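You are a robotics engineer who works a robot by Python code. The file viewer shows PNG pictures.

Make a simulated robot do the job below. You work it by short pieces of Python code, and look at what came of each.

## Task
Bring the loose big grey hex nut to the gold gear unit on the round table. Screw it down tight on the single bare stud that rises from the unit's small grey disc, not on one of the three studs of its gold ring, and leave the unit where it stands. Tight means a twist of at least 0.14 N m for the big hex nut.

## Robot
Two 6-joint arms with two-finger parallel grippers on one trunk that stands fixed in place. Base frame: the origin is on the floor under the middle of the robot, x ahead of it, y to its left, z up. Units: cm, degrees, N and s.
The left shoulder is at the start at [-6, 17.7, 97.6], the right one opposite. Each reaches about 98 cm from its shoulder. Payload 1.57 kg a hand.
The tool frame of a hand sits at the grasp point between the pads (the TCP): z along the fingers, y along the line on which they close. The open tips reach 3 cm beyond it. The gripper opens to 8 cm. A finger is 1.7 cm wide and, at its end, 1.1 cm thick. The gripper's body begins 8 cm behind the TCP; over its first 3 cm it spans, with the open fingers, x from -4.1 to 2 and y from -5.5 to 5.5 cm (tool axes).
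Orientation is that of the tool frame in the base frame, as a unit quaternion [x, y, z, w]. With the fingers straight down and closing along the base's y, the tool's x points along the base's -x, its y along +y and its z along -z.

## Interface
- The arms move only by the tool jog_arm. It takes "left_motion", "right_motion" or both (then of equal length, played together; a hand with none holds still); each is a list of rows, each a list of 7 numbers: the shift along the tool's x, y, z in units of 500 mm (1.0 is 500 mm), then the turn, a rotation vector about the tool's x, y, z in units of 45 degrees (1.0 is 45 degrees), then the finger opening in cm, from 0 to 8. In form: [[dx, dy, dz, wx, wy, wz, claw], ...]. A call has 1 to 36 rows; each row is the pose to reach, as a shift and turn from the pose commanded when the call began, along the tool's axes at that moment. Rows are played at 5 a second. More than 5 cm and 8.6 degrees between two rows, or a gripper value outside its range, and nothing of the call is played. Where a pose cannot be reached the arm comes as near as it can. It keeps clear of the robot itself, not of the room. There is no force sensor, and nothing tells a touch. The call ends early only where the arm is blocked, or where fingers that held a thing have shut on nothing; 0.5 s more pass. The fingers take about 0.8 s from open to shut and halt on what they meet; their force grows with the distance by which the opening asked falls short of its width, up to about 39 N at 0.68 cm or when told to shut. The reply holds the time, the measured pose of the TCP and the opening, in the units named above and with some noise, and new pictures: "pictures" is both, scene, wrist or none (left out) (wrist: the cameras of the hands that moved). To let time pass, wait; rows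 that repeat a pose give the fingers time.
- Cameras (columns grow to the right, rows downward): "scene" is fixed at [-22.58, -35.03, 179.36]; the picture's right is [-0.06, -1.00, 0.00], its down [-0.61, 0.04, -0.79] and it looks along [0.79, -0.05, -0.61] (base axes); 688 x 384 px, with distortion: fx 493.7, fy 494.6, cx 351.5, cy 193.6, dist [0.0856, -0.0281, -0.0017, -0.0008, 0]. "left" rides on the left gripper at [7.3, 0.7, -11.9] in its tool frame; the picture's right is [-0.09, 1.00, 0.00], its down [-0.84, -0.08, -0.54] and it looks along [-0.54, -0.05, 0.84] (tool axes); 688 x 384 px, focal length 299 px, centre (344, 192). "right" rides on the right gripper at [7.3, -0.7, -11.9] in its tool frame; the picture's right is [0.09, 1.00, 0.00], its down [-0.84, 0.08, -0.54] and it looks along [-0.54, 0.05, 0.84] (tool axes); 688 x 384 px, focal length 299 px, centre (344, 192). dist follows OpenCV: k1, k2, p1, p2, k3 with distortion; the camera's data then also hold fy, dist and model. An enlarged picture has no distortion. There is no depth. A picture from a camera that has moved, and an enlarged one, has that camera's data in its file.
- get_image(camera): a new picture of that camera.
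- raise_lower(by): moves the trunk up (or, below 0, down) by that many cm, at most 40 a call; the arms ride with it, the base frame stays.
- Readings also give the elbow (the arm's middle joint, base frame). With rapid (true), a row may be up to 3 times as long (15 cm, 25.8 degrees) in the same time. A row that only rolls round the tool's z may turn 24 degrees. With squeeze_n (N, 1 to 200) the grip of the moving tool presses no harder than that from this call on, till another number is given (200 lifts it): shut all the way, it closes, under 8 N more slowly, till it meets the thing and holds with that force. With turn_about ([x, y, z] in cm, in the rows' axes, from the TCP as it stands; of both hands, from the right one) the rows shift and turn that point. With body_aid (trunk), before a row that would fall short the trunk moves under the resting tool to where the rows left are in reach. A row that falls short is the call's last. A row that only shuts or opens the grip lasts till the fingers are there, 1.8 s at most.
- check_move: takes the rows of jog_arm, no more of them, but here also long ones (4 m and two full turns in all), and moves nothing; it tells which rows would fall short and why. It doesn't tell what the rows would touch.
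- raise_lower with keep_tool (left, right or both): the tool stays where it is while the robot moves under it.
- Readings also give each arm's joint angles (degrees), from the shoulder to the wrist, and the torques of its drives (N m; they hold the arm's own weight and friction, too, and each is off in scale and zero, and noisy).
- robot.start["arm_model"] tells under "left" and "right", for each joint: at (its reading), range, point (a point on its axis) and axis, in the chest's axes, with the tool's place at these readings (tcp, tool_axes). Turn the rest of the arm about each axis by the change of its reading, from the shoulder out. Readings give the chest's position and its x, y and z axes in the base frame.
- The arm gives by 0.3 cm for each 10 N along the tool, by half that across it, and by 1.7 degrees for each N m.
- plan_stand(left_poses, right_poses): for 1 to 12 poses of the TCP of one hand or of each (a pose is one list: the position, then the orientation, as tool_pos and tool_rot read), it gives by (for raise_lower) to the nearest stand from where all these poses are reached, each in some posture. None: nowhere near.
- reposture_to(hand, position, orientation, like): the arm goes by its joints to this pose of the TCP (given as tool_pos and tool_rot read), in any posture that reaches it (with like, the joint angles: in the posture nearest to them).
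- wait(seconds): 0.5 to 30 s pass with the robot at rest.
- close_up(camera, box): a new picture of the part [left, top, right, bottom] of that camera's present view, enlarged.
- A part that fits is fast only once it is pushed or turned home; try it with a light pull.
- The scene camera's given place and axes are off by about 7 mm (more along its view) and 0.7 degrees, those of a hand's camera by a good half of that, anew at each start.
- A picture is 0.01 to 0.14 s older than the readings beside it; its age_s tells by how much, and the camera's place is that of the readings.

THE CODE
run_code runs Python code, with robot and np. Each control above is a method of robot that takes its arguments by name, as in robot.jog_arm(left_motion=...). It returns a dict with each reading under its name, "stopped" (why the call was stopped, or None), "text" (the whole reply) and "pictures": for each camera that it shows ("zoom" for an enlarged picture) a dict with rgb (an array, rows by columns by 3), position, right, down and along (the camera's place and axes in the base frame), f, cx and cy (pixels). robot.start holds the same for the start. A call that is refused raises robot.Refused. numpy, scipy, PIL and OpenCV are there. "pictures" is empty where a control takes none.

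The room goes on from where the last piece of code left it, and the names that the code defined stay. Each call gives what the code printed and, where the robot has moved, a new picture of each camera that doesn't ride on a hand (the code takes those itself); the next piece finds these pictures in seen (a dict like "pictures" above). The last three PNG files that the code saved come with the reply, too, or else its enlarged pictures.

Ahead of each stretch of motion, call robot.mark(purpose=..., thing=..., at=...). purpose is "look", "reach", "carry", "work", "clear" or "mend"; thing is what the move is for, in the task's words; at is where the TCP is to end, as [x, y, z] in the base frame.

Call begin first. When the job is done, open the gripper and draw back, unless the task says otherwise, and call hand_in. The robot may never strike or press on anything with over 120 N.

Request:
begin()

```text
The code runs in /workdir/runs/start0.
clock: 0.0
left_tool_pos: [28.56, -1.58, 132.29]
left_tool_rot: [-0.001, 1.0, -0.001, 0.0]
left_finger_gap: 7.99
left_joint angles: [-37.2, 10.5, 0.0, 29.7, -5.4, 83.0, 37.5]
left_joint torques: [-1.11, -14.08, 0.38, -7.53, 0.02, 0.04, -0.02]
left_elbow: [4.06, 13.84, 130.17]
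right_tool_pos: [22.39, -34.75, 128.2]
right_tool_rot: [0.0, 1.0, 0.0, 0.0]
right_finger_gap: 8.01
right_joint angles: [40.7, -10.0, 0.0, 44.7, 5.8, 83.3, -41.1]
right_joint torques: [0.38, -6.42, -0.09, -7.7, -0.05, 0.01, -0.02]
right_elbow: [-5.39, -13.45, 131.49]
trunk travel left (down, up): [-26.0, 6.8]
chest position: [-8.98, 0.03, 98.14]
chest axes: [[0.9881, 0.0, -0.1537], [0.0, 1.0, 0.0], [0.1537, 0.0, 0.9881]]
at 0 s; pictures: scene
```

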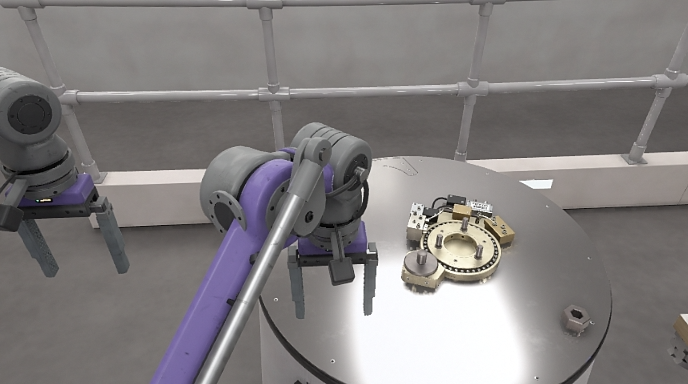

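```python
import json
from PIL import Image
print(robot.start.keys())
print(robot.start['text'])
print(robot.start['arm_model'])
p=robot.start['pictures']['scene']
print({k:v for k,v in p.items() if k!='rgb'})
a=robot.close_up(camera='scene',box=[390,185,530,300])
b=robot.close_up(camera='scene',box=[540,290,620,350])
print({k:v for k,v in a['pictures']['zoom'].items() if k!='rgb'})
c=robot.get_image(camera='right')
print({k:v for k,v in c['pictures']['right'].items() if k!='rgb'})
Image.fromarray(a['pictures']['zoom']['rgb']).save('a.png')
Image.fromarray(b['pictures']['zoom']['rgb']).save('b.png')
Image.fromarray(c['pictures']['right']['rgb']).save('c.png')
```

```text
dict_keys(['stopped', 'text', 'clock', 'left_tool_pos', 'left_tool_rot', 'left_finger_gap', 'left_joint angles', 'left_joint torques', 'left_elbow', 'right_tool_pos', 'right_tool_rot', 'right_finger_gap', 'right_joint angles', 'right_joint torques', 'right_elbow', 'trunk travel left (down, up)', 'chest position', 'chest axes', 'pictures', 'arm_model'])
clock: 0.0
left_tool_pos: [28.56, -1.58, 132.29]
left_tool_rot: [-0.001, 1.0, -0.001, 0.0]
left_finger_gap: 7.99
left_joint angles: [-37.2, 10.5, 0.0, 29.7, -5.4, 83.0, 37.5]
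left_joint torques: [-1.11, -14.08, 0.38, -7.53, 0.02, 0.04, -0.02]
left_elbow: [4.06, 13.84, 130.17]
right_tool_pos: [22.39, -34.75, 128.2]
right_tool_rot: [0.0, 1.0, 0.0, 0.0]
right_finger_gap: 8.01
right_joint angles: [40.7, -10.0, 0.0, 44.7, 5.8, 83.3, -41.1]
right_joint torques: [0.38, -6.42, -0.09, -7.7, -0.05, 0.01, -0.02]
right_elbow: [-5.39, -13.45, 131.49]
trunk travel left (down, up): [-26.0, 6.8]
chest position: [-8.98, 0.03, 98.14]
chest axes: [[0.9881, 0.0, -0.1537], [0.0, 1.0, 0.0], [0.1537, 0.0, 0.9881]]
{'left': {'at': [-37.19, 10.52, 0.0, 29.68, -5.37, 82.96, 37.52], 'range': [[-129.0, 129.0], [-52.0, 84.0], [0.0, 0.0], [28.0, 167.0], [-164.0, 164.0], [-115.0, 115.0], [-172.0, 172.0]], 'point': [[3.0, 17.66, -16.19], [3.0, 17.66, 0.0], [4.5, 16.52, 10.12], [7.99, 13.87, 33.74], [20.49, 4.38, 61.27], [28.45, -1.66, 61.27], [29.45, -1.66, 54.84]], 'axis': [[0.0, 0.0, 1.0], [0.0, 0.0, 0.0], [0.0, 0.0, 0.0], [0.0, 0.0, 0.0], [-0.7966, 0.6045, 0.0], [0.6019, 0.7931, 0.0936], [-0.1537, 0.0, 0.9881]], 'slides': [False, False, False, False, False, False, False], 'tcp': [31.84, -1.66, 39.53], 'tool_axes': [[-0.9881, 0.0, -0.1537], [0.0, 1.0, 0.0], [0.1537, 0.0, -0.9881]]}, 'right': {'at': [40.73, -10.05, 0.0, 44.66, 5.81, 83.29, -41.08], 'range': [[-129.0, 129.0], [-52.0, 84.0], [0.0, 0.0], [28.0, 167.0], [-164.0, 164.0], [-115.0, 115.0], [-172.0, 172.0]], 'point': [[3.0, -17.66, -16.19], [3.0, -17.66, 0.0], [1.64, -16.48, 10.14], [-1.54, -13.75, 33.79], [15.33, -28.28, 56.33], [22.91, -34.8, 56.33], [23.91, -34.8, 49.91]], 'axis': [[0.0, 0.0, -1.0], [0.0, 0.0, 0.0], [0.0, 0.0, 0.0], [0.0, 0.0, 0.0], [0.7577, -0.6526, 0.0], [0.6492, 0.7538, 0.1013], [0.1542, -0.0001, -0.988]], 'slides': [False, False, False, False, False, False, False], 'tcp': [26.31, -34.81, 34.59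], 'tool_axes': [[-0.988, -0.0001, -0.1542], [-0.0001, 1.0, -0.0001], [0.1542, -0.0001, -0.988]]}}
{'position': array([-22.58, -35.03, 179.36]), 'right': array([-0.0647, -0.9979,  0.    ]), 'down': array([-0.6085,  0.0394, -0.7926]), 'along': array([ 0.7909, -0.0513, -0.6098]), 'f': 493.7, 'cx': 351.5, 'cy': 193.6, 'fy': 494.6, 'dist': array([ 0.0856, -0.0281, -0.0017, -0.0008,  0.    ]), 'model': 'radial', 'age_s': 0.025}
{'position': array([-22.58, -35.03, 179.36]), 'right': array([-0.0647, -0.9979,  0.    ]), 'down': array([-0.6085,  0.0394, -0.7926]), 'along': array([ 0.7909, -0.0513, -0.6098]), 'f': 1647.9, 'cx': -15.2, 'cy': 28.6, 'age_s': 0.025}
{'position': array([ 15.04, -35.44, 139.85]), 'right': array([-0.0929,  0.9956, -0.0011]), 'down': array([0.8368, 0.0788, 0.5419]), 'along': array([ 0.5396,  0.0494, -0.8405]), 'f': 298.7, 'cx': 344.0, 'cy': 192.0, 'age_s': 0.027}
at 0 s; pictures: a.png, b.png, c.png
```

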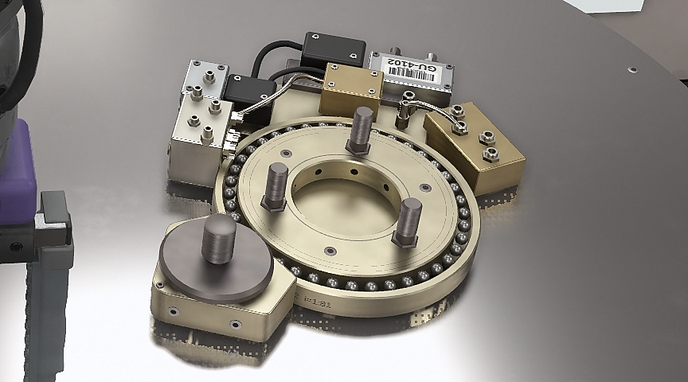

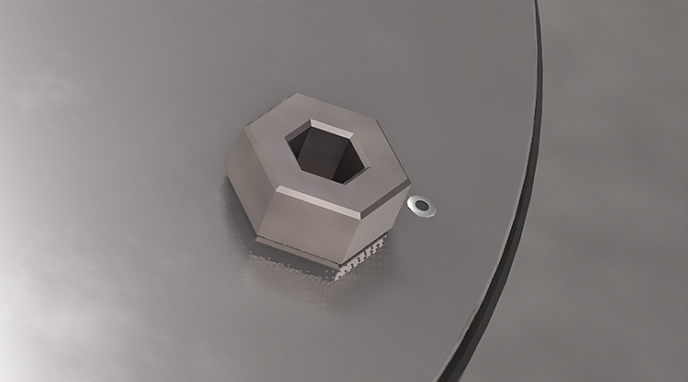

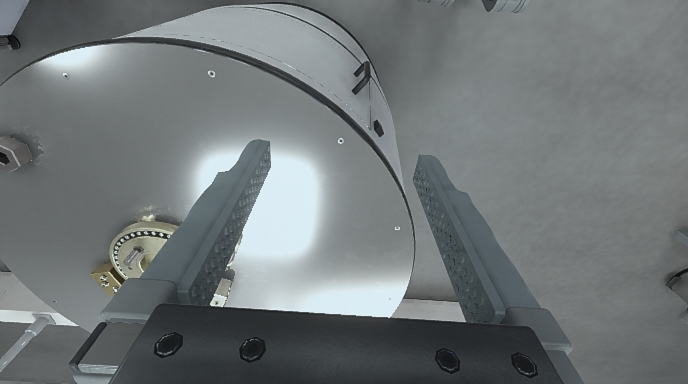

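```python
import cv2
from scipy.spatial.transform import Rotation as R
def ray(p,u,v):
    if 'dist' in p and p.get('dist') is not None:
        K=np.array([[p['f'],0,p['cx']],[0,p.get('fy',p['f']),p['cy']],[0,0,1]])
        x,y=cv2.undistortPoints(np.array([[[u,v]]],float),K,np.array(p['dist']))[0,0]
    else:
        x,y=(u-p['cx'])/p['f'],(v-p['cy'])/p['f']
    d=x*np.array(p['right'])+y*np.array(p['down'])+np.array(p['along'])
    return np.array(p['position'],float),d/np.linalg.norm(d)
def onz(p,u,v,z):
    o,d=ray(p,u,v); return o+d*(z-o[2])/d[2]
def tri(*obs):
    A=np.zeros((3,3));b=np.zeros(3);rs=[ray(*o) for o in obs]
    for o,d in rs:
        M=np.eye(3)-np.outer(d,d);A+=M;b+=M@o
    x=np.linalg.solve(A,b)
    return x,[float(np.linalg.norm(np.cross(x-o,d))) for o,d in rs]
def proj(p,X):
    d=np.array(X,float)-p['position']
    x,y,z=d@p['right'],d@p['down'],d@p['along']
    if p.get('dist') is not None:
        K=np.array([[p['f'],0,p['cx']],[0,p.get('fy',p['f']),p['cy']],[0,0,1]])
        return cv2.projectPoints(np.array([[x,y,z]]),np.zeros(3),np.zeros(3),K,np.array(p['dist']))[0][0,0]
    return np.array([p['cx']+p['f']*x/z,p['cy']+p['f']*y/z])
def zoom(cam,box,name=None):
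    z=robot.close_up(camera=cam,box=box)['pictures']['zoom']
    if name: Image.fromarray(z['rgb']).save(name)
    return z
S0=robot.start['pictures']['scene'];ZU=a['pictures']['zoom'];ZN=b['pictures']['zoom'];R0=c['pictures']['right']
L0=robot.get_image(camera='left')['pictures']['left']
Image.fromarray(L0['rgb']).save('l.png')
RN=zoom('right',[0,115,115,180],'rn.png')
ST=zoom('scene',[250,140,688,384],'st.png')
```

```text
at 0 s; pictures: l.png, rn.png, st.png
```

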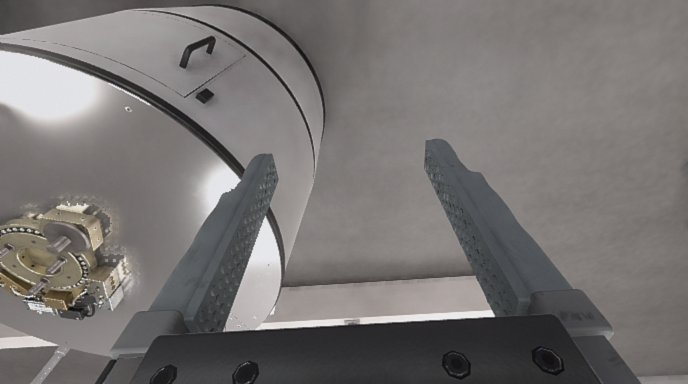

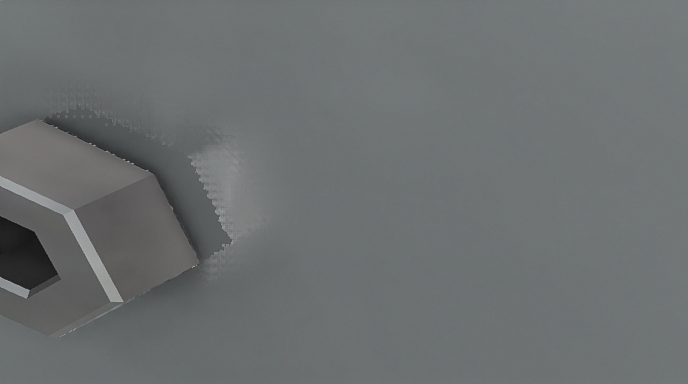

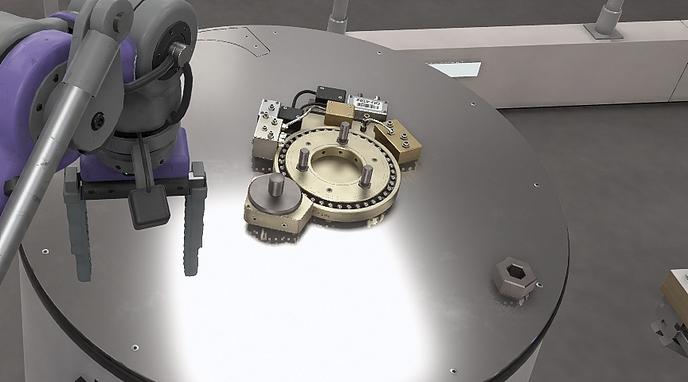

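```python
LU=zoom('left',[0,195,150,320],'lu.png')
ZS=zoom('scene',[395,240,455,295],'zs.png')
RU=zoom('right',[75,205,240,315],'ru.png')
```

```text
at 0 s; pictures: lu.png, zs.png, ru.png
```

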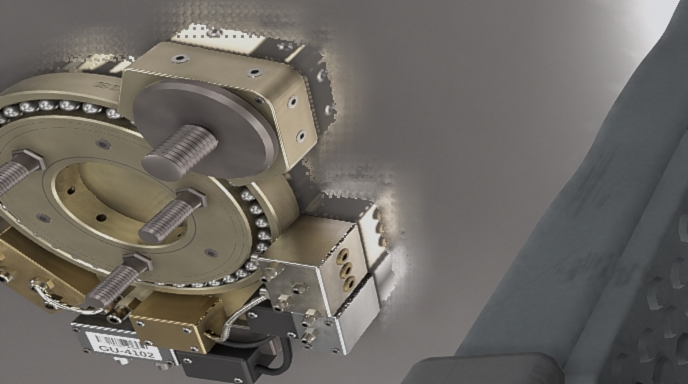

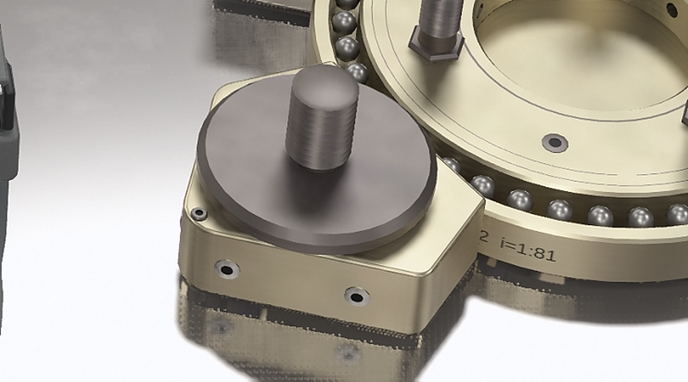

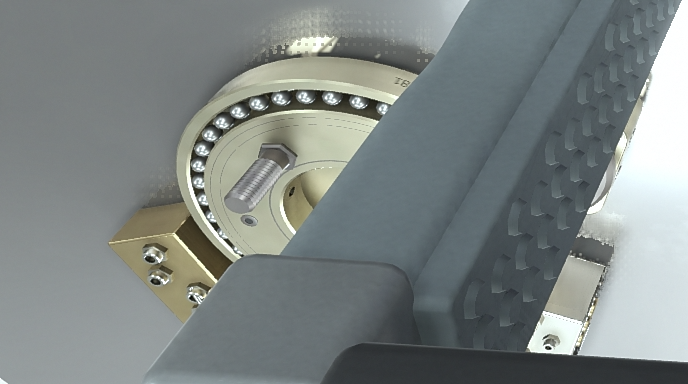

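```python
np.set_printoptions(precision=3,suppress=True)
print('stud top',tri((ZS,325,85),(LU,158,168)))
print('disc ctr',tri((ZS,317,155),(LU,203,135)))
print('side screw1',tri((ZS,227,270),(LU,255,72)))
print('side screw2',tri((ZS,357,297),(LU,180,59)))
print('ring screw',tri((ZS,555,143),(LU,103,145)))
print('ring screw R',tri((ZU,425.5,187.5),(LU,44,218),(RU,249,221)))
print('ring screw L',tri((ZU,286,153),(LU,211,253)))
print('riv1',tri((ST,135.5,347.5),(R0,340,141),(L0,128.5,109)))
print('riv2',tri((ST,454.5,371),(R0,211.5,73.5)))
print('riv3',tri((ZN,421,206),(R0,66,75)))
print('riv3b',tri((ST,454.5,371),(R0,66,75)))
print('riv4',tri((ST,45,251),(R0,397,228)))
print('nut c1',tri((ZN,277,192),(RN,122,300)))
print('nut c2',tri((ZN,361,219),(RN,75,211)))
print('nut b1',tri((ZN,257,236),(RN,198,263)))
print('nut b2',tri((ZN,341,264),(RN,152,175)))
```

```text
stud top (array([ 52.759, -55.077, 105.374]), [0.4947032660781752, 0.49470326607819093])
disc ctr (array([ 53.032, -55.17 , 102.167]), [0.5718627982099984, 0.5718627982099938])
side screw1 (array([ 50.396, -52.094,  99.898]), [0.5037746972938919, 0.5037746972938923])
side screw2 (array([ 48.996, -55.907,  99.957]), [0.5167231716342122, 0.5167231716341674])
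ring screw (array([ 53.989, -63.06 , 101.207]), [0.5642149641468882, 0.5642149641469019])
ring screw R (array([ 59.671, -70.845, 101.365]), [0.702038887328867, 0.4588479975739431, 0.3426040891393111])
ring screw L (array([ 63.799, -62.122, 101.239]), [0.5737712340729366, 0.5737712340729518])
riv1 (array([ 32.167, -34.829,  98.787]), [0.5333209317769405, 0.5218900554938812, 0.1870838519129982])
riv2 (array([ 23.652, -60.31 , 101.712]), [8.9451530395189, 8.945153039518905])
riv3 (array([ 29.424, -76.949, 101.752]), [6.920376625559121, 6.920376625559121])
riv3b (array([ 27.015, -71.967,  97.484]), [0.051235442653938715, 0.05123544265394065])
riv4 (array([ 46.025, -23.735, 100.57 ]), [0.5042962702644354, 0.504296270264441])
nut c1 (array([ 40.45 , -83.387,  97.802]), [1.2564553183767229, 1.256455318376715])
nut c2 (array([ 40.062, -86.688,  95.455]), [0.5170728979327717, 0.5170728979327697])
nut b1 (array([ 40.536, -83.426,  95.466]), [1.2684723961850088, 1.2684723961850153])
nut b2 (array([ 40.072, -86.714,  93.075]), [0.5025550661816273, 0.5025550661816318])
at 0 s; pictures: none, as the robot has not moved
```

```python
def tiles(cam,pts,name,h=14):
    zs=[];ims=[]
    for (u,v) in pts:
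        box=[max(0,u-h*1.79),max(0,v-h),min(688,u+h*1.79),min(384,v+h)]
        z=zoom(cam,[int(x) for x in box]);zs.append(z)
        ims.append(cv2.resize(z['rgb'],(344,192),interpolation=cv2.INTER_AREA))
    while len(ims)%3: ims.append(np.zeros_like(ims[0]))
    Image.fromarray(np.vstack([np.hstack(ims[i:i+3]) for i in range(0,len(ims),3)])).save(name)
    print([z['rgb'].shape for z in zs])
    return zs
for uv in [(135.5,347.5),(45,251),(454.5,371),(540,284),(536,185),(494,108),(379,53)]:
    X=onz(ST,*uv,98);print(X,proj(S0,X),proj(R0,X),proj(L0,X))
for uv in [(211,73),(390,298),(55,301)]:
    X=onz(R0,*uv,98);print(X,proj(S0,X),proj(R0,X),proj(L0,X))
TS=tiles('scene',[(333,361),(275,299),(538,370),(590,322),(590,257),(562,207)],'ts.png')
TR=tiles('right',[(340,141),(397,228),(66,75),(211,73),(390,298),(55,301)],'tr.png')
TL=tiles('left',[(128,109),(268,265),(243,322)],'tl.png')
```

```text
[ 32.127 -35.077  98.   ] [332.739 360.997] [336.061 135.833] [130.982 106.621]
[ 47.598 -23.547  98.   ] [275.507 299.309] [393.636 222.821] [232.976 185.446]
[ 26.651 -71.696  98.   ] [537.266 377.804] [64.289 72.826] [-119.226   93.008]
[ 38.049 -87.018  98.   ] [592.579 322.064] [-10.405 142.339] [-139.261  167.757]
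[ 55.403 -94.319  98.   ] [589.249 258.107] [ -0.444 227.692] [-90.516 244.538]
[ 73.104 -95.235  98.   ] [561.464 208.642] [ 39.059 291.629] [-29.015 299.731]
[ 89.653 -80.812  98.   ] [487.086 173.694] [131.558 339.657] [ 69.172 336.312]
[ 24.853 -52.296  98.   ] [431.908 392.391] [211.009  72.97 ] [-7.429 67.732]
[ 68.114 -20.55   98.   ] [268.066 234.166] [389.998 298.002] [274.05 264.33]
[ 76.009 -93.166  98.   ] [549.025 201.917] [ 55.066 300.959] [-11.95  306.864]
[(382, 688, 3), (382, 688, 3), (382, 688, 3), (382, 688, 3), (382, 688, 3), (382, 688, 3)]
[(384, 688, 3), (384, 688, 3), (384, 688, 3), (384, 688, 3), (384, 688, 3), (384, 688, 3)]
[(384, 688, 3), (384, 688, 3), (384, 688, 3)]
at 0 s; pictures: ts.png, tr.png, tl.png
```

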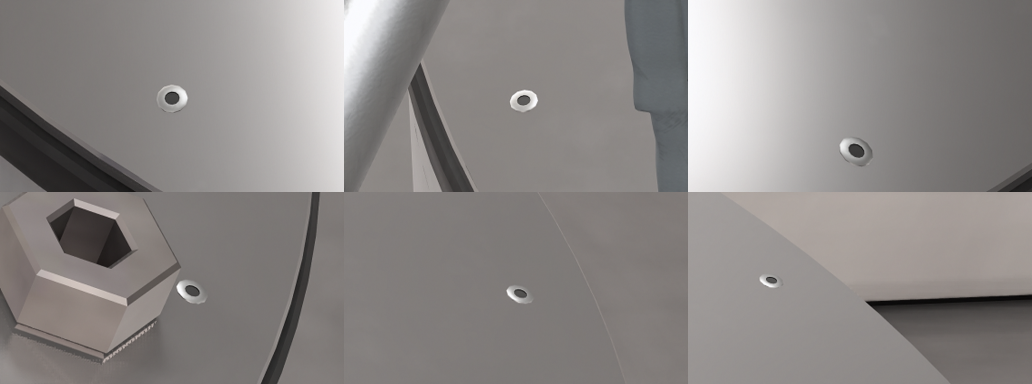

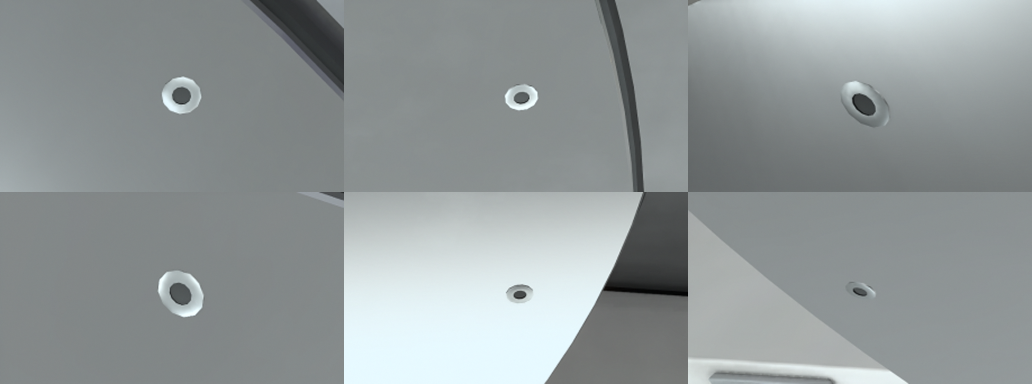

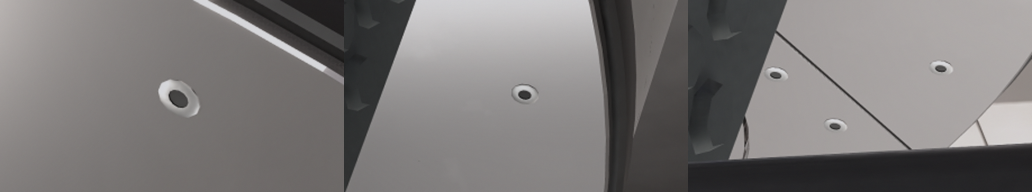

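```python
from scipy.optimize import least_squares
def T(zs,i,u,v): return (zs[i],(u-344*(i%3))*2+0.5,(v-192*(i//3))*zs[i]['rgb'].shape[0]/192+0.5)
riv=[('s',2,T(TS,0,172,98.5)),('s',1,T(TS,1,524,100.5)),('s',4,T(TS,2,856,151)),('s',5,T(TS,3,192,291.5)),('s',6,T(TS,4,520,294)),('s',7,T(TS,5,771,281)),
('r',2,T(TR,0,181.5,95.5)),('r',1,T(TR,1,521.5,97)),('r',4,T(TR,2,865,104)),('r',3,T(TR,3,181,293.5)),('r',0,T(TR,4,520,294)),('r',7,T(TR,5,860.5,291)),
('l',2,T(TL,0,179,98)),('l',0,T(TL,1,525,94))]
pts={'stud':[('s',(ZS,325,85)),('l',(LU,158,168))],'ss1':[('s',(ZS,227,270)),('l',(LU,255,72))],'ss2':[('s',(ZS,357,297)),('l',(LU,180,59))],
'rs':[('s',(ZS,555,143)),('l',(LU,103,145))],'rsR':[('s',(ZU,425.5,187.5)),('l',(LU,44,218)),('r',(RU,249,221))],'rsL':[('s',(ZU,286,153)),('l',(LU,211,253))],
'disc':[('s',(ZS,317,155)),('l',(LU,203,135))],
'c1':[('s',(ZN,277,192)),('r',(RN,75,211))],'c0':[('s',(ZN,243,128)),('r',(RN,122,300))],'b1':[('s',(ZN,257,236)),('r',(RN,152,175))],'b0':[('s',(ZN,226,173)),('r',(RN,198,263))],'b2':[('s',(ZN,341,264)),('r',(RN,41,121))]}
def corr(p,e):
    M=np.array([p['right'],p['down'],p['along']]).T
    q=dict(p);q['position']=np.array(p['position'])+M@e[:3]
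    M2=M@R.from_rotvec(np.radians(e[3:6])).as_matrix()
    q['right'],q['down'],q['along']=M2.T
    return q
names=list(pts)
def res(x):
    E={'s':x[:6],'r':x[6:12],'l':x[12:18]};cx,cy,z,r,ph=x[18:23];o=[]
    o+=list(x[:6]/[.5,.5,.8,.5,.5,.5])+list(x[6:12]/.28)+list(x[12:18]/.28)
    for c_,k,(p,u,v) in riv:
        t=np.radians(ph+30*k);X=[cx+r*np.cos(t),cy+r*np.sin(t),z]
        o+=list((proj(corr(p,E[c_]),X)-[u,v])/p['f']/0.0008)
    for i,n in enumerate(names):
        for c_,(p,u,v) in pts[n]:
            o+=list((proj(corr(p,E[c_]),x[23+3*i:26+3*i])-[u,v])/p['f']/(0.003 if n in('stud','disc') else 0.0012))
    return np.array(o)
x0=np.r_[np.zeros(18),61,-58,98,37.5,80,np.concatenate([tri(*[o for _,o in pts[n]])[0] for n in names])]
s=least_squares(res,x0);x=s.x
sd=np.sqrt(np.diag(np.linalg.inv(s.jac.T@s.jac)))
print(s.cost,x[:18].reshape(3,6),x[18:23],sd[18:23])
for i,n in enumerate(names):print(n,x[23+3*i:26+3*i],sd[23+3*i:26+3*i])
print(s.fun[18:])
E={'s':x[:6],'r':x[6:12],'l':x[12:18]}
```

```text
5.086803621613225 [[-0.656 -0.482 -0.295  0.206  0.064 -0.049]
 [-0.127 -0.013 -0.243  0.257  0.013 -0.247]
 [-0.056 -0.135  0.317  0.127 -0.111 -0.029]] [ 60.737 -57.361  99.415  36.716  81.48 ] [0.508 0.433 0.479 0.364 0.192]
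stud [ 52.554 -54.462 105.988] [0.543 0.557 0.546]
ss1 [ 50.151 -51.443 100.68 ] [0.46  0.406 0.52 ]
ss2 [ 48.811 -55.258 100.697] [0.453 0.435 0.524]
rs [ 53.831 -62.441 101.859] [0.514 0.51  0.526]
rsR [ 59.512 -70.504 101.776] [0.607 0.614 0.552]
rsL [ 63.547 -61.529 101.871] [0.617 0.524 0.532]
disc [ 52.829 -54.546 102.881] [0.558 0.566 0.591]
c1 [ 37.155 -80.58  101.489] [0.361 0.646 0.499]
c0 [ 39.444 -80.393 101.685] [0.381 0.651 0.501]
b1 [ 37.046 -80.428  99.562] [0.362 0.647 0.521]
b0 [ 39.498 -80.445  99.529] [0.384 0.655 0.527]
b2 [ 35.904 -82.629  99.42 ] [0.355 0.665 0.517]
[-0.522 -0.135 -0.116  0.441 -0.335 -0.168  0.005 -0.073  0.292  0.227
  0.386  0.224  0.114 -0.101  0.07   0.111 -0.354  0.218 -0.038  0.043
 -0.086 -0.069  0.128  0.123  0.202  0.142 -0.286 -0.446 -0.017  0.253
 -0.006  0.12  -0.01   0.072 -0.004  0.036  0.02  -0.142  0.009 -0.072
  0.015 -0.188  0.006 -0.094  0.194  0.261 -0.057  0.169  0.141 -0.004
 -0.005  0.375  0.001  0.189  0.016 -0.17   0.006 -0.084  0.044 -0.237
  0.031 -0.099 -0.007  0.047 -0.005  0.02   0.102 -0.471  0.07  -0.201
  0.073 -0.41   0.055 -0.178  0.018 -0.078  0.012 -0.033]
at 0 s; pictures: none, as the robot has not moved
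```

```python
ZNc=corr(ZN,E['s'])
top=[(248,127),(297,93),(375,119),(406,180),(361,212),(280,185)]
P=np.array([onz(ZNc,*t,101.8) for t in top]);print(P);C=P.mean(0);print('c',C)
print(np.linalg.norm(P-C,axis=1),np.degrees(np.arctan2(*(P-C)[:,[1,0]].T)))
hole=[(285,138),(311,119),(354,133),(371,166),(345,184),(301,170)]
P=np.array([onz(ZNc,*t,101.8) for t in hole]);C2=P.mean(0);print('c',C2)
print(np.linalg.norm(P-C2,axis=1),np.degrees(np.arctan2(*(P-C2)[:,[1,0]].T)))
ZSc=corr(ZS,E['s'])
print('stud dia',np.linalg.norm(onz(ZSc,288,125,104.3)-onz(ZSc,355,127,104.3)),'disc dia',np.linalg.norm(onz(ZSc,197,160,102.8)-onz(ZSc,437,165,102.8)))
def Q(yaw,tilt=0,tdir=0):
    # yaw about base z from the start orientation; tilt: fingers lean toward azimuth tdir
    ax=np.array([np.sin(np.radians(tdir)),-np.cos(np.radians(tdir)),0])
    return R.from_rotvec(ax*np.radians(tilt))*R.from_euler('z',yaw,degrees=True)*R.from_quat([0,1,0,0])
for yaw in(-120,-60,0,60):
    for z in (102.8,110):
        print(yaw,z,robot.plan_stand(right_poses=[[38.2,-82.6,z,*Q(yaw).as_quat()]])['text'])
print(robot.plan_stand(right_poses=[[52.6,-54.5,z,*Q(y).as_quat()] for z in (105,112) for y in (-180,-90,0,90)])['text'])
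```

```text
[[ 39.38  -80.499 101.8  ]
 [ 40.601 -82.579 101.8  ]
 [ 39.434 -84.579 101.8  ]
 [ 37.069 -84.501 101.8  ]
 [ 35.982 -82.609 101.8  ]
 [ 37.13  -80.575 101.8  ]]
c [ 38.266 -82.557 101.8  ]
[2.341 2.335 2.335 2.283 2.284 2.284] [  61.586   -0.538  -59.977 -121.624 -178.691  119.821]
c [ 38.289 -82.573 101.8  ]
[1.253 1.273 1.292 1.26  1.249 1.291] [  61.567   -0.615  -59.775 -120.013 -179.955  119.823]
stud dia 2.0637248881989247 disc dia 7.458540726147742
-120 102.8 by: None
-120 110 by: None
-60 102.8 by: None
-60 110 by: None
0 102.8 by: None
0 110 by: None
60 102.8 by: None
60 110 by: None
by: None
at 0 s; pictures: scene
```

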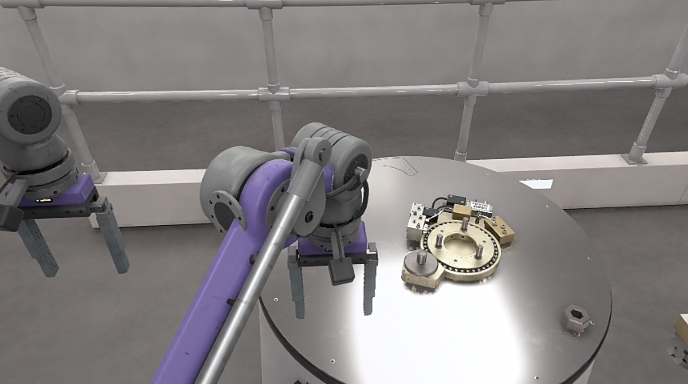

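```python
for z in (104,105,106,107,108,110,112):
    print('stud',z,[robot.plan_stand(right_poses=[[52.6,-54.5,z,*Q(0,t,-32).as_quat()]])['text'] for t in (0,5,10,20,45,90)])
for z in (102,108):
    print('nut',z,[(t,robot.plan_stand(right_poses=[[38.3,-82.6,z,*Q(-60,t,-60).as_quat()]])['text']) for t in (5,10,15,20,25,30,40,50,60)])
```

```text
stud 104 ['by: None', 'by: None', 'by: 0.0', 'by: 0.0', 'by: 0.0', 'by: 0.0']
stud 105 ['by: None', 'by: None', 'by: 0.0', 'by: 0.0', 'by: 0.0', 'by: 0.0']
stud 106 ['by: None', 'by: None', 'by: 0.0', 'by: 0.0', 'by: 0.0', 'by: 0.0']
stud 107 ['by: None', 'by: None', 'by: None', 'by: 0.0', 'by: 0.0', 'by: 0.0']
stud 108 ['by: None', 'by: None', 'by: None', 'by: 0.0', 'by: 0.0', 'by: 0.0']
stud 110 ['by: None', 'by: None', 'by: None', 'by: 0.0', 'by: 0.0', 'by: 0.0']
stud 112 ['by: None', 'by: None', 'by: None', 'by: 0.0', 'by: 0.0', 'by: 0.0']
nut 102 [(5, 'by: None'), (10, 'by: None'), (15, 'by: None'), (20, 'by: None'), (25, 'by: None'), (30, 'by: 0.0'), (40, 'by: 0.0'), (50, 'by: 0.0'), (60, 'by: 0.0')]
nut 108 [(5, 'by: None'), (10, 'by: None'), (15, 'by: None'), (20, 'by: None'), (25, 'by: None'), (30, 'by: None'), (40, 'by: 0.0'), (50, 'by: 0.0'), (60, 'by: 0.0')]
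at 0 s; pictures: scene
```

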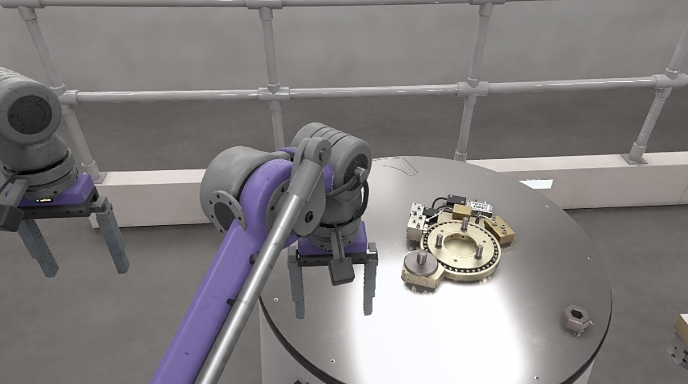

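```python
cur_p=np.array(robot.start['right_tool_pos']);cur_R=R.from_quat(robot.start['right_tool_rot'])
def row(p,Rr,g,p0=None,R0_=None):
    p0=cur_p if p0 is None else p0; R0_=cur_R if R0_ is None else R0_
    return [*(R0_.inv().apply(np.array(p)-p0)/50),*(np.degrees((R0_.inv()*Rr).as_rotvec())/45),g]
def chk(p,Rr):
    return robot.check_move(right_motion=[[float(v) for v in row(p,Rr,8)]])
for t in (0,5,10):
    r=chk([52.6,-54.5,106],Q(0,t,-32));print(t,r['text'])
print(r.keys())
for t in (20,25,30):
    r=chk([38.3,-82.6,102],Q(-60,t,-60));print(t,r['text'])
for z in (80,90,100,106,112):
    out=[]
    for d in range(56,76,2):
        p=[-6+d*np.cos(np.radians(-32)),-17.7+d*np.sin(np.radians(-32)),z]
        out.append((d,robot.plan_stand(right_poses=[[*p,*Q(0).as_quat()]])['by']))
    print(z,out)
```

```text
0 right hand would fall short: row 1 (row 1: the arm is stretched; short by 2.4 cm and 0.0 degrees; the last pose is in reach with the trunk moved by 5.0 cm; with body_aid the robot looks for a place from which the rows are in reach)
5 every row is in reach
10 every row is in reach
dict_keys(['stopped', 'text', 'every row is in reach', 'pictures'])
20 right hand would fall short: row 1 (row 1: the arm is stretched; short by 0.8 cm and 1.0 degrees; the last pose is in reach with the trunk moved by 5.0 cm; with body_aid the robot looks for a place from which the rows are in reach)
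25 every row is in reach
30 every row is in reach
80 [(56, 0.0), (58, 0.0), (60, 0.0), (62, 0.0), (64, 0.0), (66, 0.0), (68, 0.0), (70, 0.0), (72, None), (74, None)]
90 [(56, 0.0), (58, 0.0), (60, 0.0), (62, 0.0), (64, 0.0), (66, 0.0), (68, 0.0), (70, 0.0), (72, None), (74, None)]
100 [(56, 0.0), (58, 0.0), (60, 0.0), (62, 0.0), (64, 0.0), (66, 0.0), (68, None), (70, None), (72, None), (74, None)]
106 [(56, 0.0), (58, 0.0), (60, 0.0), (62, 0.0), (64, 0.0), (66, None), (68, None), (70, None), (72, None), (74, None)]
112 [(56, 0.0), (58, 0.0), (60, 0.0), (62, 0.0), (64, None), (66, None), (68, None), (70, None), (72, None), (74, None)]
at 0 s; pictures: scene
```

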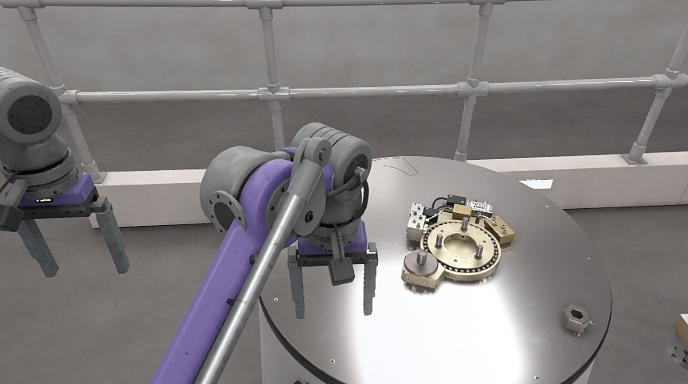

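```python
import re
def short(r):
    t=r['text']; return t if 'every' in t else t[t.find('(row')+8:].replace('; with body_aid the robot looks for a place from which the rows are in reach','')
for z in (104,106,107,108,109,110,111,112,114):
    print('stud',z,short(chk([52.6,-54.5,z],Q(0))))
for t in (0,5,10,12,14,16,18):
    print('nut',t,short(chk([38.3,-82.6,102.5],Q(-60,t,-60))))
```

```text
stud 104 the arm is stretched; short by 0.4 cm and 0.0 degrees; the last pose is in reach with the trunk moved by 5.0 cm)
stud 106 the arm is stretched; short by 2.4 cm and 0.0 degrees; the last pose is in reach with the trunk moved by 5.0 cm)
stud 107 the arm is stretched; short by 3.3 cm and 0.0 degrees; the last pose is in reach with the trunk moved by 5.0 cm)
stud 108 the arm is stretched; short by 4.2 cm and 0.0 degrees; the last pose is in reach with the trunk moved by 5.0 cm)
stud 109 the arm is stretched; short by 5.3 cm and 0.0 degrees; the last pose is in reach with the trunk moved by 5.0 cm)
stud 110 the arm is stretched; short by 6.3 cm and 0.0 degrees; the last pose is in reach with the trunk moved by 5.0 cm)
stud 111 the arm is stretched; short by 7.4 cm and 0.0 degrees; the last pose is in reach with the trunk moved by 5.0 cm)
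stud 112 the arm is stretched; short by 8.4 cm and 0.0 degrees; the last pose is in reach with the trunk moved by 5.0 cm)
stud 114 the arm is stretched; short by 10.4 cm and 0.0 degrees; no clear posture reaches the last pose from here; it does with the tool turned by [0.0, -30.0, 0.0] degrees about the base axes)
nut 0 the arm is stretched; short by 14.3 cm and 15.0 degrees; no clear posture reaches the last pose from here)
nut 5 the arm is stretched; short by 11.6 cm and 12.0 degrees; no clear posture reaches the last pose from here; it does with the tool turned by [-26.0, -15.0, 0.0] degrees about the base axes)
nut 10 the arm is stretched; short by 8.6 cm and 9.0 degrees; no clear posture reaches the last pose from here; it does with the tool turned by [-26.0, -15.0, 0.0] degrees about the base axes)
nut 12 the arm is stretched; short by 7.2 cm and 8.0 degrees; no clear posture reaches the last pose from here; it does with the tool turned by [-8.0, -29.0, 4.0] degrees about the base axes)
nut 14 the arm is stretched; short by 6.0 cm and 6.0 degrees; the last pose is in reach with the trunk moved by 5.0 cm)
nut 16 the arm is stretched; short by 4.3 cm and 5.0 degrees; the last pose is in reach with the trunk moved by 5.0 cm)
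nut 18 the arm is stretched; short by 2.8 cm and 3.0 degrees; the last pose is in reach with the trunk moved by 5.0 cm)
at 0 s; pictures: scene
```

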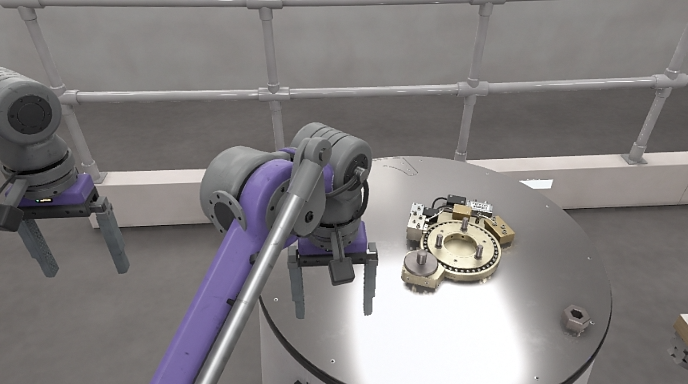

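```python
robot.mark(purpose='reach',thing='big grey hex nut',at=[37.9,-81.9,102.9])
r=robot.raise_lower(by=6.8,keep_tool='both');print(r['text'])
cur_p=np.array(r['right_tool_pos']);cur_R=R.from_quat(r['right_tool_rot'])
for z in (106,110,112,114,116):
    print('stud',z,short(chk([52.6,-54.5,z],Q(0))))
for t in (5,8,10,12,14,16,18,20):
    print('nut',t,[short(chk([38.3-0.03*t*.5,-82.6+0.03*t*.866,z],Q(-60,t,-60)))[:60] for z in (102.5,106,109)])
```

```text
clock: 1.8
left_tool_pos: [28.41, -1.57, 132.14]
left_tool_rot: [-0.001, 1.0, -0.001, 0.0]
left_finger_gap: 7.99
left_joint angles: [-35.5, -5.8, 0.0, 57.3, -2.2, 86.9, 35.6]
left_joint torques: [-1.04, -8.63, 0.27, -10.32, -0.05, -0.09, 0.04]
left_elbow: [-2.2, 19.66, 139.01]
right_tool_pos: [22.13, -34.82, 128.21]
right_tool_rot: [0.0, 1.0, 0.0, 0.0]
right_finger_gap: 8.01
right_joint angles: [39.1, -18.9, 0.0, 63.0, 2.4, 87.1, -39.2]
right_joint torques: [-0.3, -3.01, -0.11, -8.99, 0.05, -0.09, 0.01]
right_elbow: [-8.23, -10.94, 137.73]
trunk travel left (down, up): [-32.8, 0.0]
chest position: [-4.91, -0.06, 104.92]
chest axes: [[0.9978, 0.0, -0.066], [0.0, 1.0, 0.0], [0.066, 0.0, 0.9978]]
stud 106 every row is in reach
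stud 110 every row is in reach
stud 112 every row is in reach
stud 114 every row is in reach
stud 116 every row is in reach
nut 5 ['the arm is stretched; short by 2.1 cm and 2.0 degrees; no cl', 'the arm is stretched; short by 3.9 cm and 4.0 degrees; no cl', 'the arm is stretched; short by 5.4 cm and 6.0 degrees; no cl']
nut 8 ['the arm is stretched; short by 0.3 cm and 0.0 degrees; no cl', 'the arm is stretched; short by 2.2 cm and 2.0 degrees; no cl', 'the arm is stretched; short by 3.9 cm and 4.0 degrees; no cl']
nut 10 ['every row is in reach', 'the arm is stretched; short by 1.0 cm and 1.0 degrees; no cl', 'the arm is stretched; short by 2.6 cm and 3.0 degrees; no cl']
nut 12 ['every row is in reach', 'every row is in reach', 'the arm is stretched; short by 1.4 cm and 1.0 degrees; no cl']
nut 14 ['every row is in reach', 'every row is in reach', 'every row is in reach']
nut 16 ['every row is in reach', 'every row is in reach', 'every row is in reach']
nut 18 ['every row is in reach', 'every row is in reach', 'every row is in reach']
nut 20 ['every row is in reach', 'every row is in reach', 'every row is in reach']
at 2 s; pictures: scene
```

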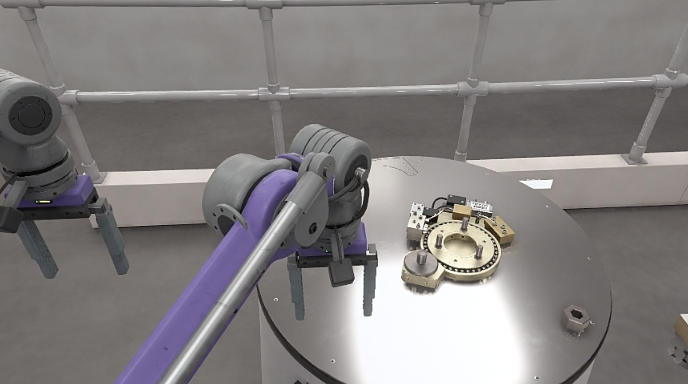

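```python
from scipy.spatial.transform import Slerp
from scipy.interpolate import CubicSpline
gap=8.0;log=[]
def play(poses,check=False,**kw):
    global cur_p,cur_R,gap,last
    rows=[[float(v) for v in row(p,Rr,g)] for p,Rr,g in poses]
    if check: return robot.check_move(right_motion=rows)['text']
    r=robot.jog_arm(right_motion=rows,**kw);last=r;log.append(r)
    cur_p,cur_R,gap=np.array(poses[-1][0],float),poses[-1][1],poses[-1][2]
    if r['stopped']: print('STOPPED',r['stopped'],r['text'])
    return r
def show(r):
    e=np.degrees((R.from_quat(r['right_tool_rot'])*cur_R.inv()).as_rotvec())
    print('t',r['clock'],'pos',r['right_tool_pos'],'err',np.array(r['right_tool_pos'])-cur_p,'rot',e.round(2),'gap',r['right_finger_gap'],'\n  q',r['right_joint angles'],'tau',r['right_joint torques'])
def path(way,R1,g1=None,speed=18,wspeed=30,nmin=3):
    g1=gap if g1 is None else g1
    W=np.array([cur_p,*way],float);d=np.r_[0,np.cumsum(np.linalg.norm(np.diff(W,axis=0),axis=1)+1e-6)]
    sp=CubicSpline(d/d[-1],W,bc_type='natural');ang=np.degrees((cur_R.inv()*R1).magnitude())
    n=int(max(nmin,np.ceil(max(d[-1]/speed,ang/wspeed)*5)))
    t=np.arange(1,n+1)/n;s_=0.3*t+0.7*(3*t**2-2*t**3)
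    sl=Slerp([0,1],R.concatenate([cur_R,R1]))
    return [(sp(u),sl(min(u,1)),gap+(g1-gap)*u) for u in s_]
RG=Q(-60,12,-60);zt=RG.apply([0,0,1])
nut=np.array([38.28,-82.57,100.6])
grasp=nut-zt*2.25;pre=grasp-zt*7.5
print(grasp,pre)
ps=path([[31,-62,118],pre],RG,8)
print(len(ps),play(ps,check=True))
```

```text
[ 38.046 -82.165 102.801] [ 37.266 -80.814 110.137]
15 every row is in reach
at 2 s; pictures: scene
```

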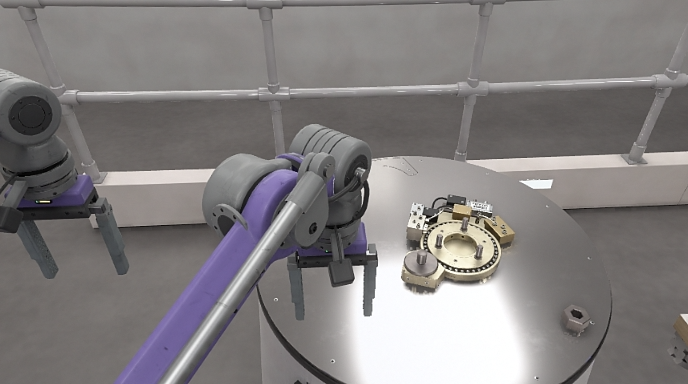

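```python
robot.mark(purpose='reach',thing='big grey hex nut',at=[float(v) for v in pre])
ps=path([[31,-62,118],pre],RG,7)
r=play(ps);show(r)
R1=robot.get_image(camera='right')['pictures']['right'];Image.fromarray(R1['rgb']).save('r1.png')
u,v=proj(corr(R1,E['r']),nut);print(u,v)
R1N=zoom('right',[int(u-72),int(v-40),int(u+72),int(v+40)],'r1n.png')
```

```text
t 5.3 pos [37.61, -80.8, 110.14] err [0.344 0.014 0.003] rot [ 0.05 -0.24 -0.22] gap 7.01 
  q [59.3, 58.0, 0.0, 69.9, 3.3, 76.0, 0.8] tau [1.24, -24.3, -0.1, -9.09, 0.02, -0.28, -0.03]
341.88571756557315 120.15242329407079
at 5 s; pictures: scene, r1.png, r1n.png
```

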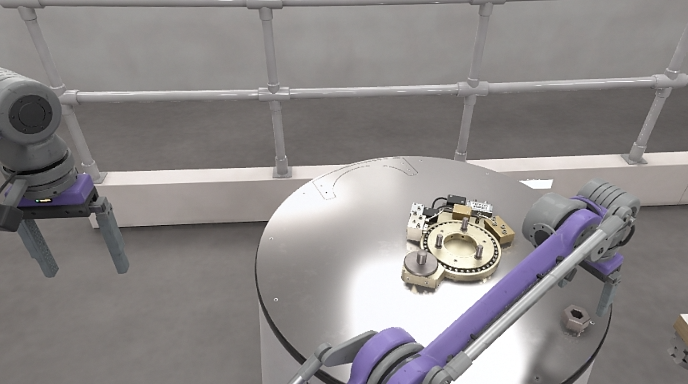

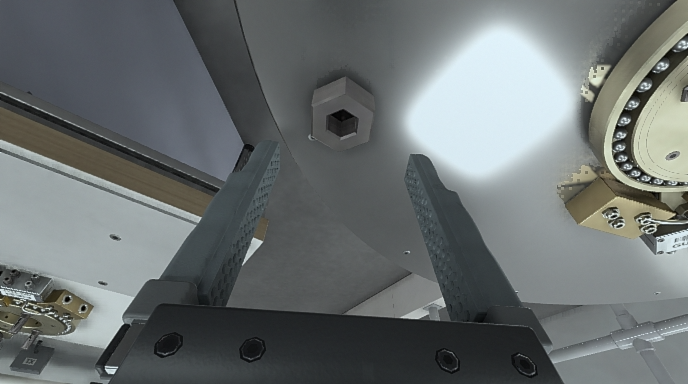

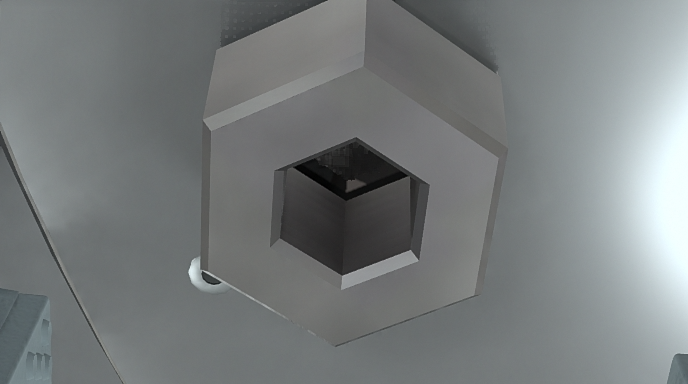

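```python
cur_p=cur_p+[0.27,0.05,0]
cx_,cy_,zt_,rr_,ph_=x[18:23]
for k in range(12):
    t=np.radians(ph_+30*k);print(k,proj(corr(R1,E['r']),[cx_+rr_*np.cos(t),cy_+rr_*np.sin(t),zt_]),proj(corr(S0,E['s']),[cx_+rr_*np.cos(t),cy_+rr_*np.sin(t),zt_]))
TR1=tiles('right',[(407,253),(660,156),(658,293)],'tr1.png')
TS1=tiles('scene',[(271,238),(305,194),(398,166)],'ts1.png')
ZN2=zoom('scene',[545,301,609,337],'zn2.png')
```

```text
0 [-8977.944  4964.817] [271.329 238.786]
1 [-1198.361  1550.391] [275.735 299.869]
2 [-556.893 1656.33 ] [332.315 361.292]
3 [-7025.86  35527.001] [433.934 394.592]
4 [ 268.317 -268.205] [536.838 378.214]
5 [314.139 140.184] [592.511 322.611]
6 [405.025 252.891] [590.15  258.082]
7 [513.787 291.505] [548.244 206.114]
8 [652.099 292.578] [487.516 173.723]
9 [856.29  254.634] [421.276 161.135]
10 [1243.002  132.894] [357.634 167.623]
11 [2505.154 -381.503] [304.031 193.415]
[(384, 688, 3), (384, 688, 3), (384, 688, 3)]
[(382, 688, 3), (382, 688, 3), (382, 688, 3)]
at 5 s; pictures: tr1.png, ts1.png, zn2.png
```

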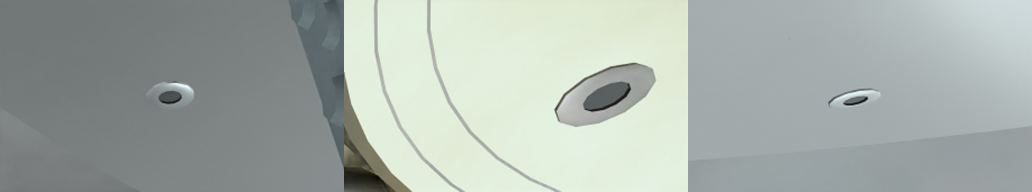

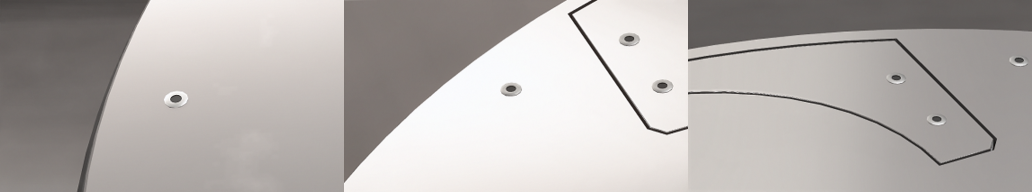

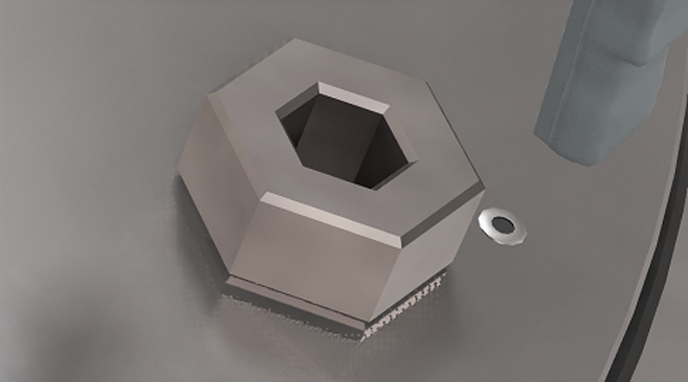

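```python
riv+=[('r',6,T(TR1,0,170,95.5)),('r',8,T(TR1,2,855,99.5)),('s',0,T(TS1,0,176,99.5)),('s',11,T(TS1,1,511,89)),('s',9,T(TS1,2,1019,60.5))]
pts['rsR'].append(('r',T(TR1,1,606.5,95.5)))
for n,a_,b_ in [('t60',(216,91),(499,157)),('t0',(295,38),(478,295)),('t-60',(426,82),(336,345)),('t-120',(478,182),(208,271)),('t180',(400,236),(211,131)),('t120',(267,190),(363,67)),
 ('h60',(276,112),(429,184)),('h0',(319,82),(419,260)),('h-60',(391,105),(342,290)),('h-120',(417,160),(270,247)),('h180',(375,190),(274,170)),('h120',(303,166),(356,137))]:
    pts[n]=[('s',(ZN2,*a_)),('r',(R1N,*b_))]
pts['b2'].append(('r',(R1N,218,49)));pts['b0'].append(('r',(R1N,497,71)))
def fit():
    global names,x,E,PT
    names=list(pts)
    x0=np.r_[x[:23],np.concatenate([tri(*[(corr(o[0],E[c_]),o[1],o[2]) for c_,o in pts[n]])[0] for n in names])]
    s=least_squares(res,x0,loss='soft_l1');x=s.x
    sd=np.sqrt(np.diag(np.linalg.inv(s.jac.T@s.jac)))
    print(s.cost,x[:18].reshape(3,6),x[18:23],sd[18:23])
    PT={n:x[23+3*i:26+3*i] for i,n in enumerate(names)}
    for i,n in enumerate(names):print(n,PT[n],sd[23+3*i:26+3*i])
    print(np.abs(s.fun[18:]).max())
    E={'s':x[:6],'r':x[6:12],'l':x[12:18]}
fit()
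print(np.mean([PT[n] for n in PT if n[0] in 'th'],0))
TF=tiles('right',[(272,152),(415,165)],'tf.png',h=22)
def tool(r): return np.array(r['right_tool_pos']),R.from_quat(r['right_tool_rot'])
p_,R_=tool(last)
for i,y_ in enumerate((-3.5,3.5)):
    print([proj(corr(TF[i],E['r']),p_+R_.apply([x_,y_,3]))/2 for x_ in(-.85,0,.85)])
```

```text
7.174174820230322 [[-0.849 -0.45   0.369  0.129  0.06  -0.182]
 [-0.041 -0.086 -0.443  0.272  0.072 -0.379]
 [-0.313 -0.178  0.114  0.278 -0.202 -0.081]] [ 59.967 -56.889 100.115  36.204  81.624] [0.172 0.208 0.307 0.104 0.162]
stud [ 51.825 -54.002 106.669] [0.32  0.427 0.42 ]
ss1 [ 49.449 -51.046 101.429] [0.186 0.244 0.332]
ss2 [ 48.125 -54.799 101.462] [0.181 0.241 0.328]
rs [ 53.063 -61.853 102.623] [0.205 0.257 0.327]
rsR [ 58.645 -69.754 102.565] [0.177 0.195 0.292]
rsL [ 62.627 -60.942 102.615] [0.25  0.285 0.339]
disc [ 52.089 -54.09  103.605] [0.332 0.435 0.448]
c1 [ 36.736 -79.773 102.226] [0.185 0.264 0.36 ]
c0 [ 38.989 -79.585 102.418] [0.2   0.273 0.364]
b1 [ 36.629 -79.629 100.326] [0.187 0.268 0.371]
b0 [ 38.966 -79.551 100.366] [0.133 0.15  0.311]
b2 [ 35.462 -81.735 100.24 ] [0.122 0.145 0.312]
t60 [ 39.008 -79.731 102.539] [0.209 0.216 0.487]
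t0 [ 40.303 -81.802 102.327] [0.266 0.285 0.551]
t-60 [ 39.08  -83.794 102.39 ] [0.206 0.272 0.467]
t-120 [ 36.749 -83.756 102.449] [0.151 0.224 0.402]
t180 [ 35.589 -81.738 102.519] [0.134 0.193 0.39 ]
t120 [ 36.729 -79.758 102.537] [0.15  0.186 0.419]
h60 [ 38.505 -80.66  102.479] [0.194 0.223 0.471]
h0 [ 39.162 -81.764 102.447] [0.217 0.253 0.494]
h-60 [ 38.551 -82.868 102.443] [0.194 0.253 0.462]
h-120 [ 37.244 -82.817 102.527] [0.161 0.226 0.421]
h180 [ 36.605 -81.72  102.542] [0.149 0.206 0.411]
h120 [ 37.252 -80.66  102.494] [0.161 0.203 0.431]
0.7359990377735721
[ 37.898 -81.756 102.474]
[(384, 688, 3), (384, 688, 3)]
[array([219.086, 189.354]), array([218.31, 131.51]), array([217.491,  70.417])]
[array([120.383, 179.063]), array([133.648, 123.63 ]), array([147.643,  65.149])]
at 5 s; pictures: tf.png
```

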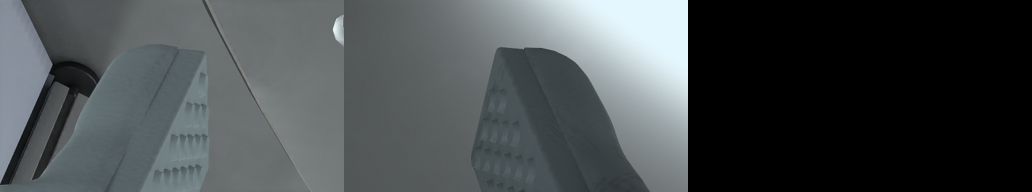

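```python
known=[]
for i,y_,uvs in [(0,-3.55,[(210,165),(205,53)]),(1,3.55,[(472,160),(497,50)])]:
    for x_,uv in zip((-.8,.8),uvs): known.append(('r',T(TF,i,*uv),p_+R_.apply([x_,y_,3]),0.009))
res0=res
def res(x):
    E={'s':x[:6],'r':x[6:12],'l':x[12:18]}
    return np.r_[res0(x),np.concatenate([(proj(corr(p,E[c_]),X)-[u,v])/p['f']/sg for c_,(p,u,v),X,sg in known])]
fit()
print(np.mean([PT[n] for n in PT if n[0] in 'th'],0),res(x)[-8:])
```

```text
8.877888077598177 [[-0.903 -0.672  0.262  0.133  0.113 -0.142]
 [-0.014  0.115 -0.55   0.29   0.005 -0.332]
 [-0.31  -0.055  0.032  0.192 -0.219 -0.064]] [ 60.077 -56.956 100.286  36.238  81.556] [0.158 0.124 0.22  0.092 0.097]
stud [ 51.937 -54.059 106.838] [0.317 0.399 0.367]
ss1 [ 49.566 -51.097 101.593] [0.179 0.189 0.26 ]
ss2 [ 48.24  -54.854 101.624] [0.173 0.191 0.257]
rs [ 53.181 -61.923 102.787] [0.194 0.21  0.254]
rsR [ 58.749 -69.823 102.743] [0.158 0.124 0.201]
rsL [ 62.755 -61.02  102.79 ] [0.24  0.229 0.265]
disc [ 52.205 -54.148 103.773] [0.329 0.407 0.397]
c1 [ 36.799 -79.835 102.403] [0.167 0.251 0.288]
c0 [ 39.055 -79.649 102.594] [0.183 0.259 0.294]
b1 [ 36.691 -79.689 100.503] [0.169 0.255 0.301]
b0 [ 39.024 -79.608 100.546] [0.105 0.121 0.224]
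b2 [ 35.511 -81.79  100.423] [0.092 0.126 0.225]
t60 [ 39.067 -79.791 102.719] [0.19  0.199 0.437]
t0 [ 40.362 -81.868 102.506] [0.248 0.273 0.507]
t-60 [ 39.132 -83.857 102.577] [0.182 0.261 0.413]
t-120 [ 36.796 -83.814 102.638] [0.123 0.212 0.339]
t180 [ 35.638 -81.793 102.706] [0.106 0.177 0.325]
t120 [ 36.784 -79.813 102.721] [0.126 0.167 0.359]
h60 [ 38.562 -80.72  102.661] [0.173 0.207 0.419]
h0 [ 39.218 -81.827 102.629] [0.196 0.241 0.444]
h-60 [ 38.604 -82.93  102.628] [0.171 0.241 0.407]
h-120 [ 37.295 -82.876 102.714] [0.135 0.214 0.362]
h180 [ 36.656 -81.778 102.729] [0.123 0.191 0.35 ]
h120 [ 37.306 -80.718 102.678] [0.138 0.186 0.374]
0.8108293684674699
[ 37.952 -81.815 102.659] [ 0.536  0.552  0.811  0.556 -0.46   0.128 -0.425  0.361]
at 5 s; pictures: none, as the robot has not moved
```

```python
nutc=np.array([37.95,-81.8,101.7]);grasp=nutc-zt*2.15
robot.mark(purpose='reach',thing='big grey hex nut',at=[float(v) for v in grasp])
ps=path([grasp],RG,6,speed=6)
r=play(ps+[(grasp,RG,0)],squeeze_n=28);show(r)
G1=robot.get_image(camera='right')['pictures']['right'];Image.fromarray(G1['rgb']).save('g1.png')
G1N=zoom('right',[255,125,435,225],'g1n.png');G1r=r
ZG=zoom('scene',[535,285,625,340],'zg.png')
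```

```text
t 7.9 pos [37.63, -81.45, 103.77] err [-0.096 -0.037 -0.033] rot [-0.05 -0.18 -0.23] gap 4.88 
  q [59.3, 55.0, 0.0, 84.1, 3.2, 75.8, 0.9] tau [1.32, -24.4, -0.12, -9.53, 0.05, -0.3, -0.03]
at 8 s; pictures: scene, g1.png, g1n.png, zg.png
```

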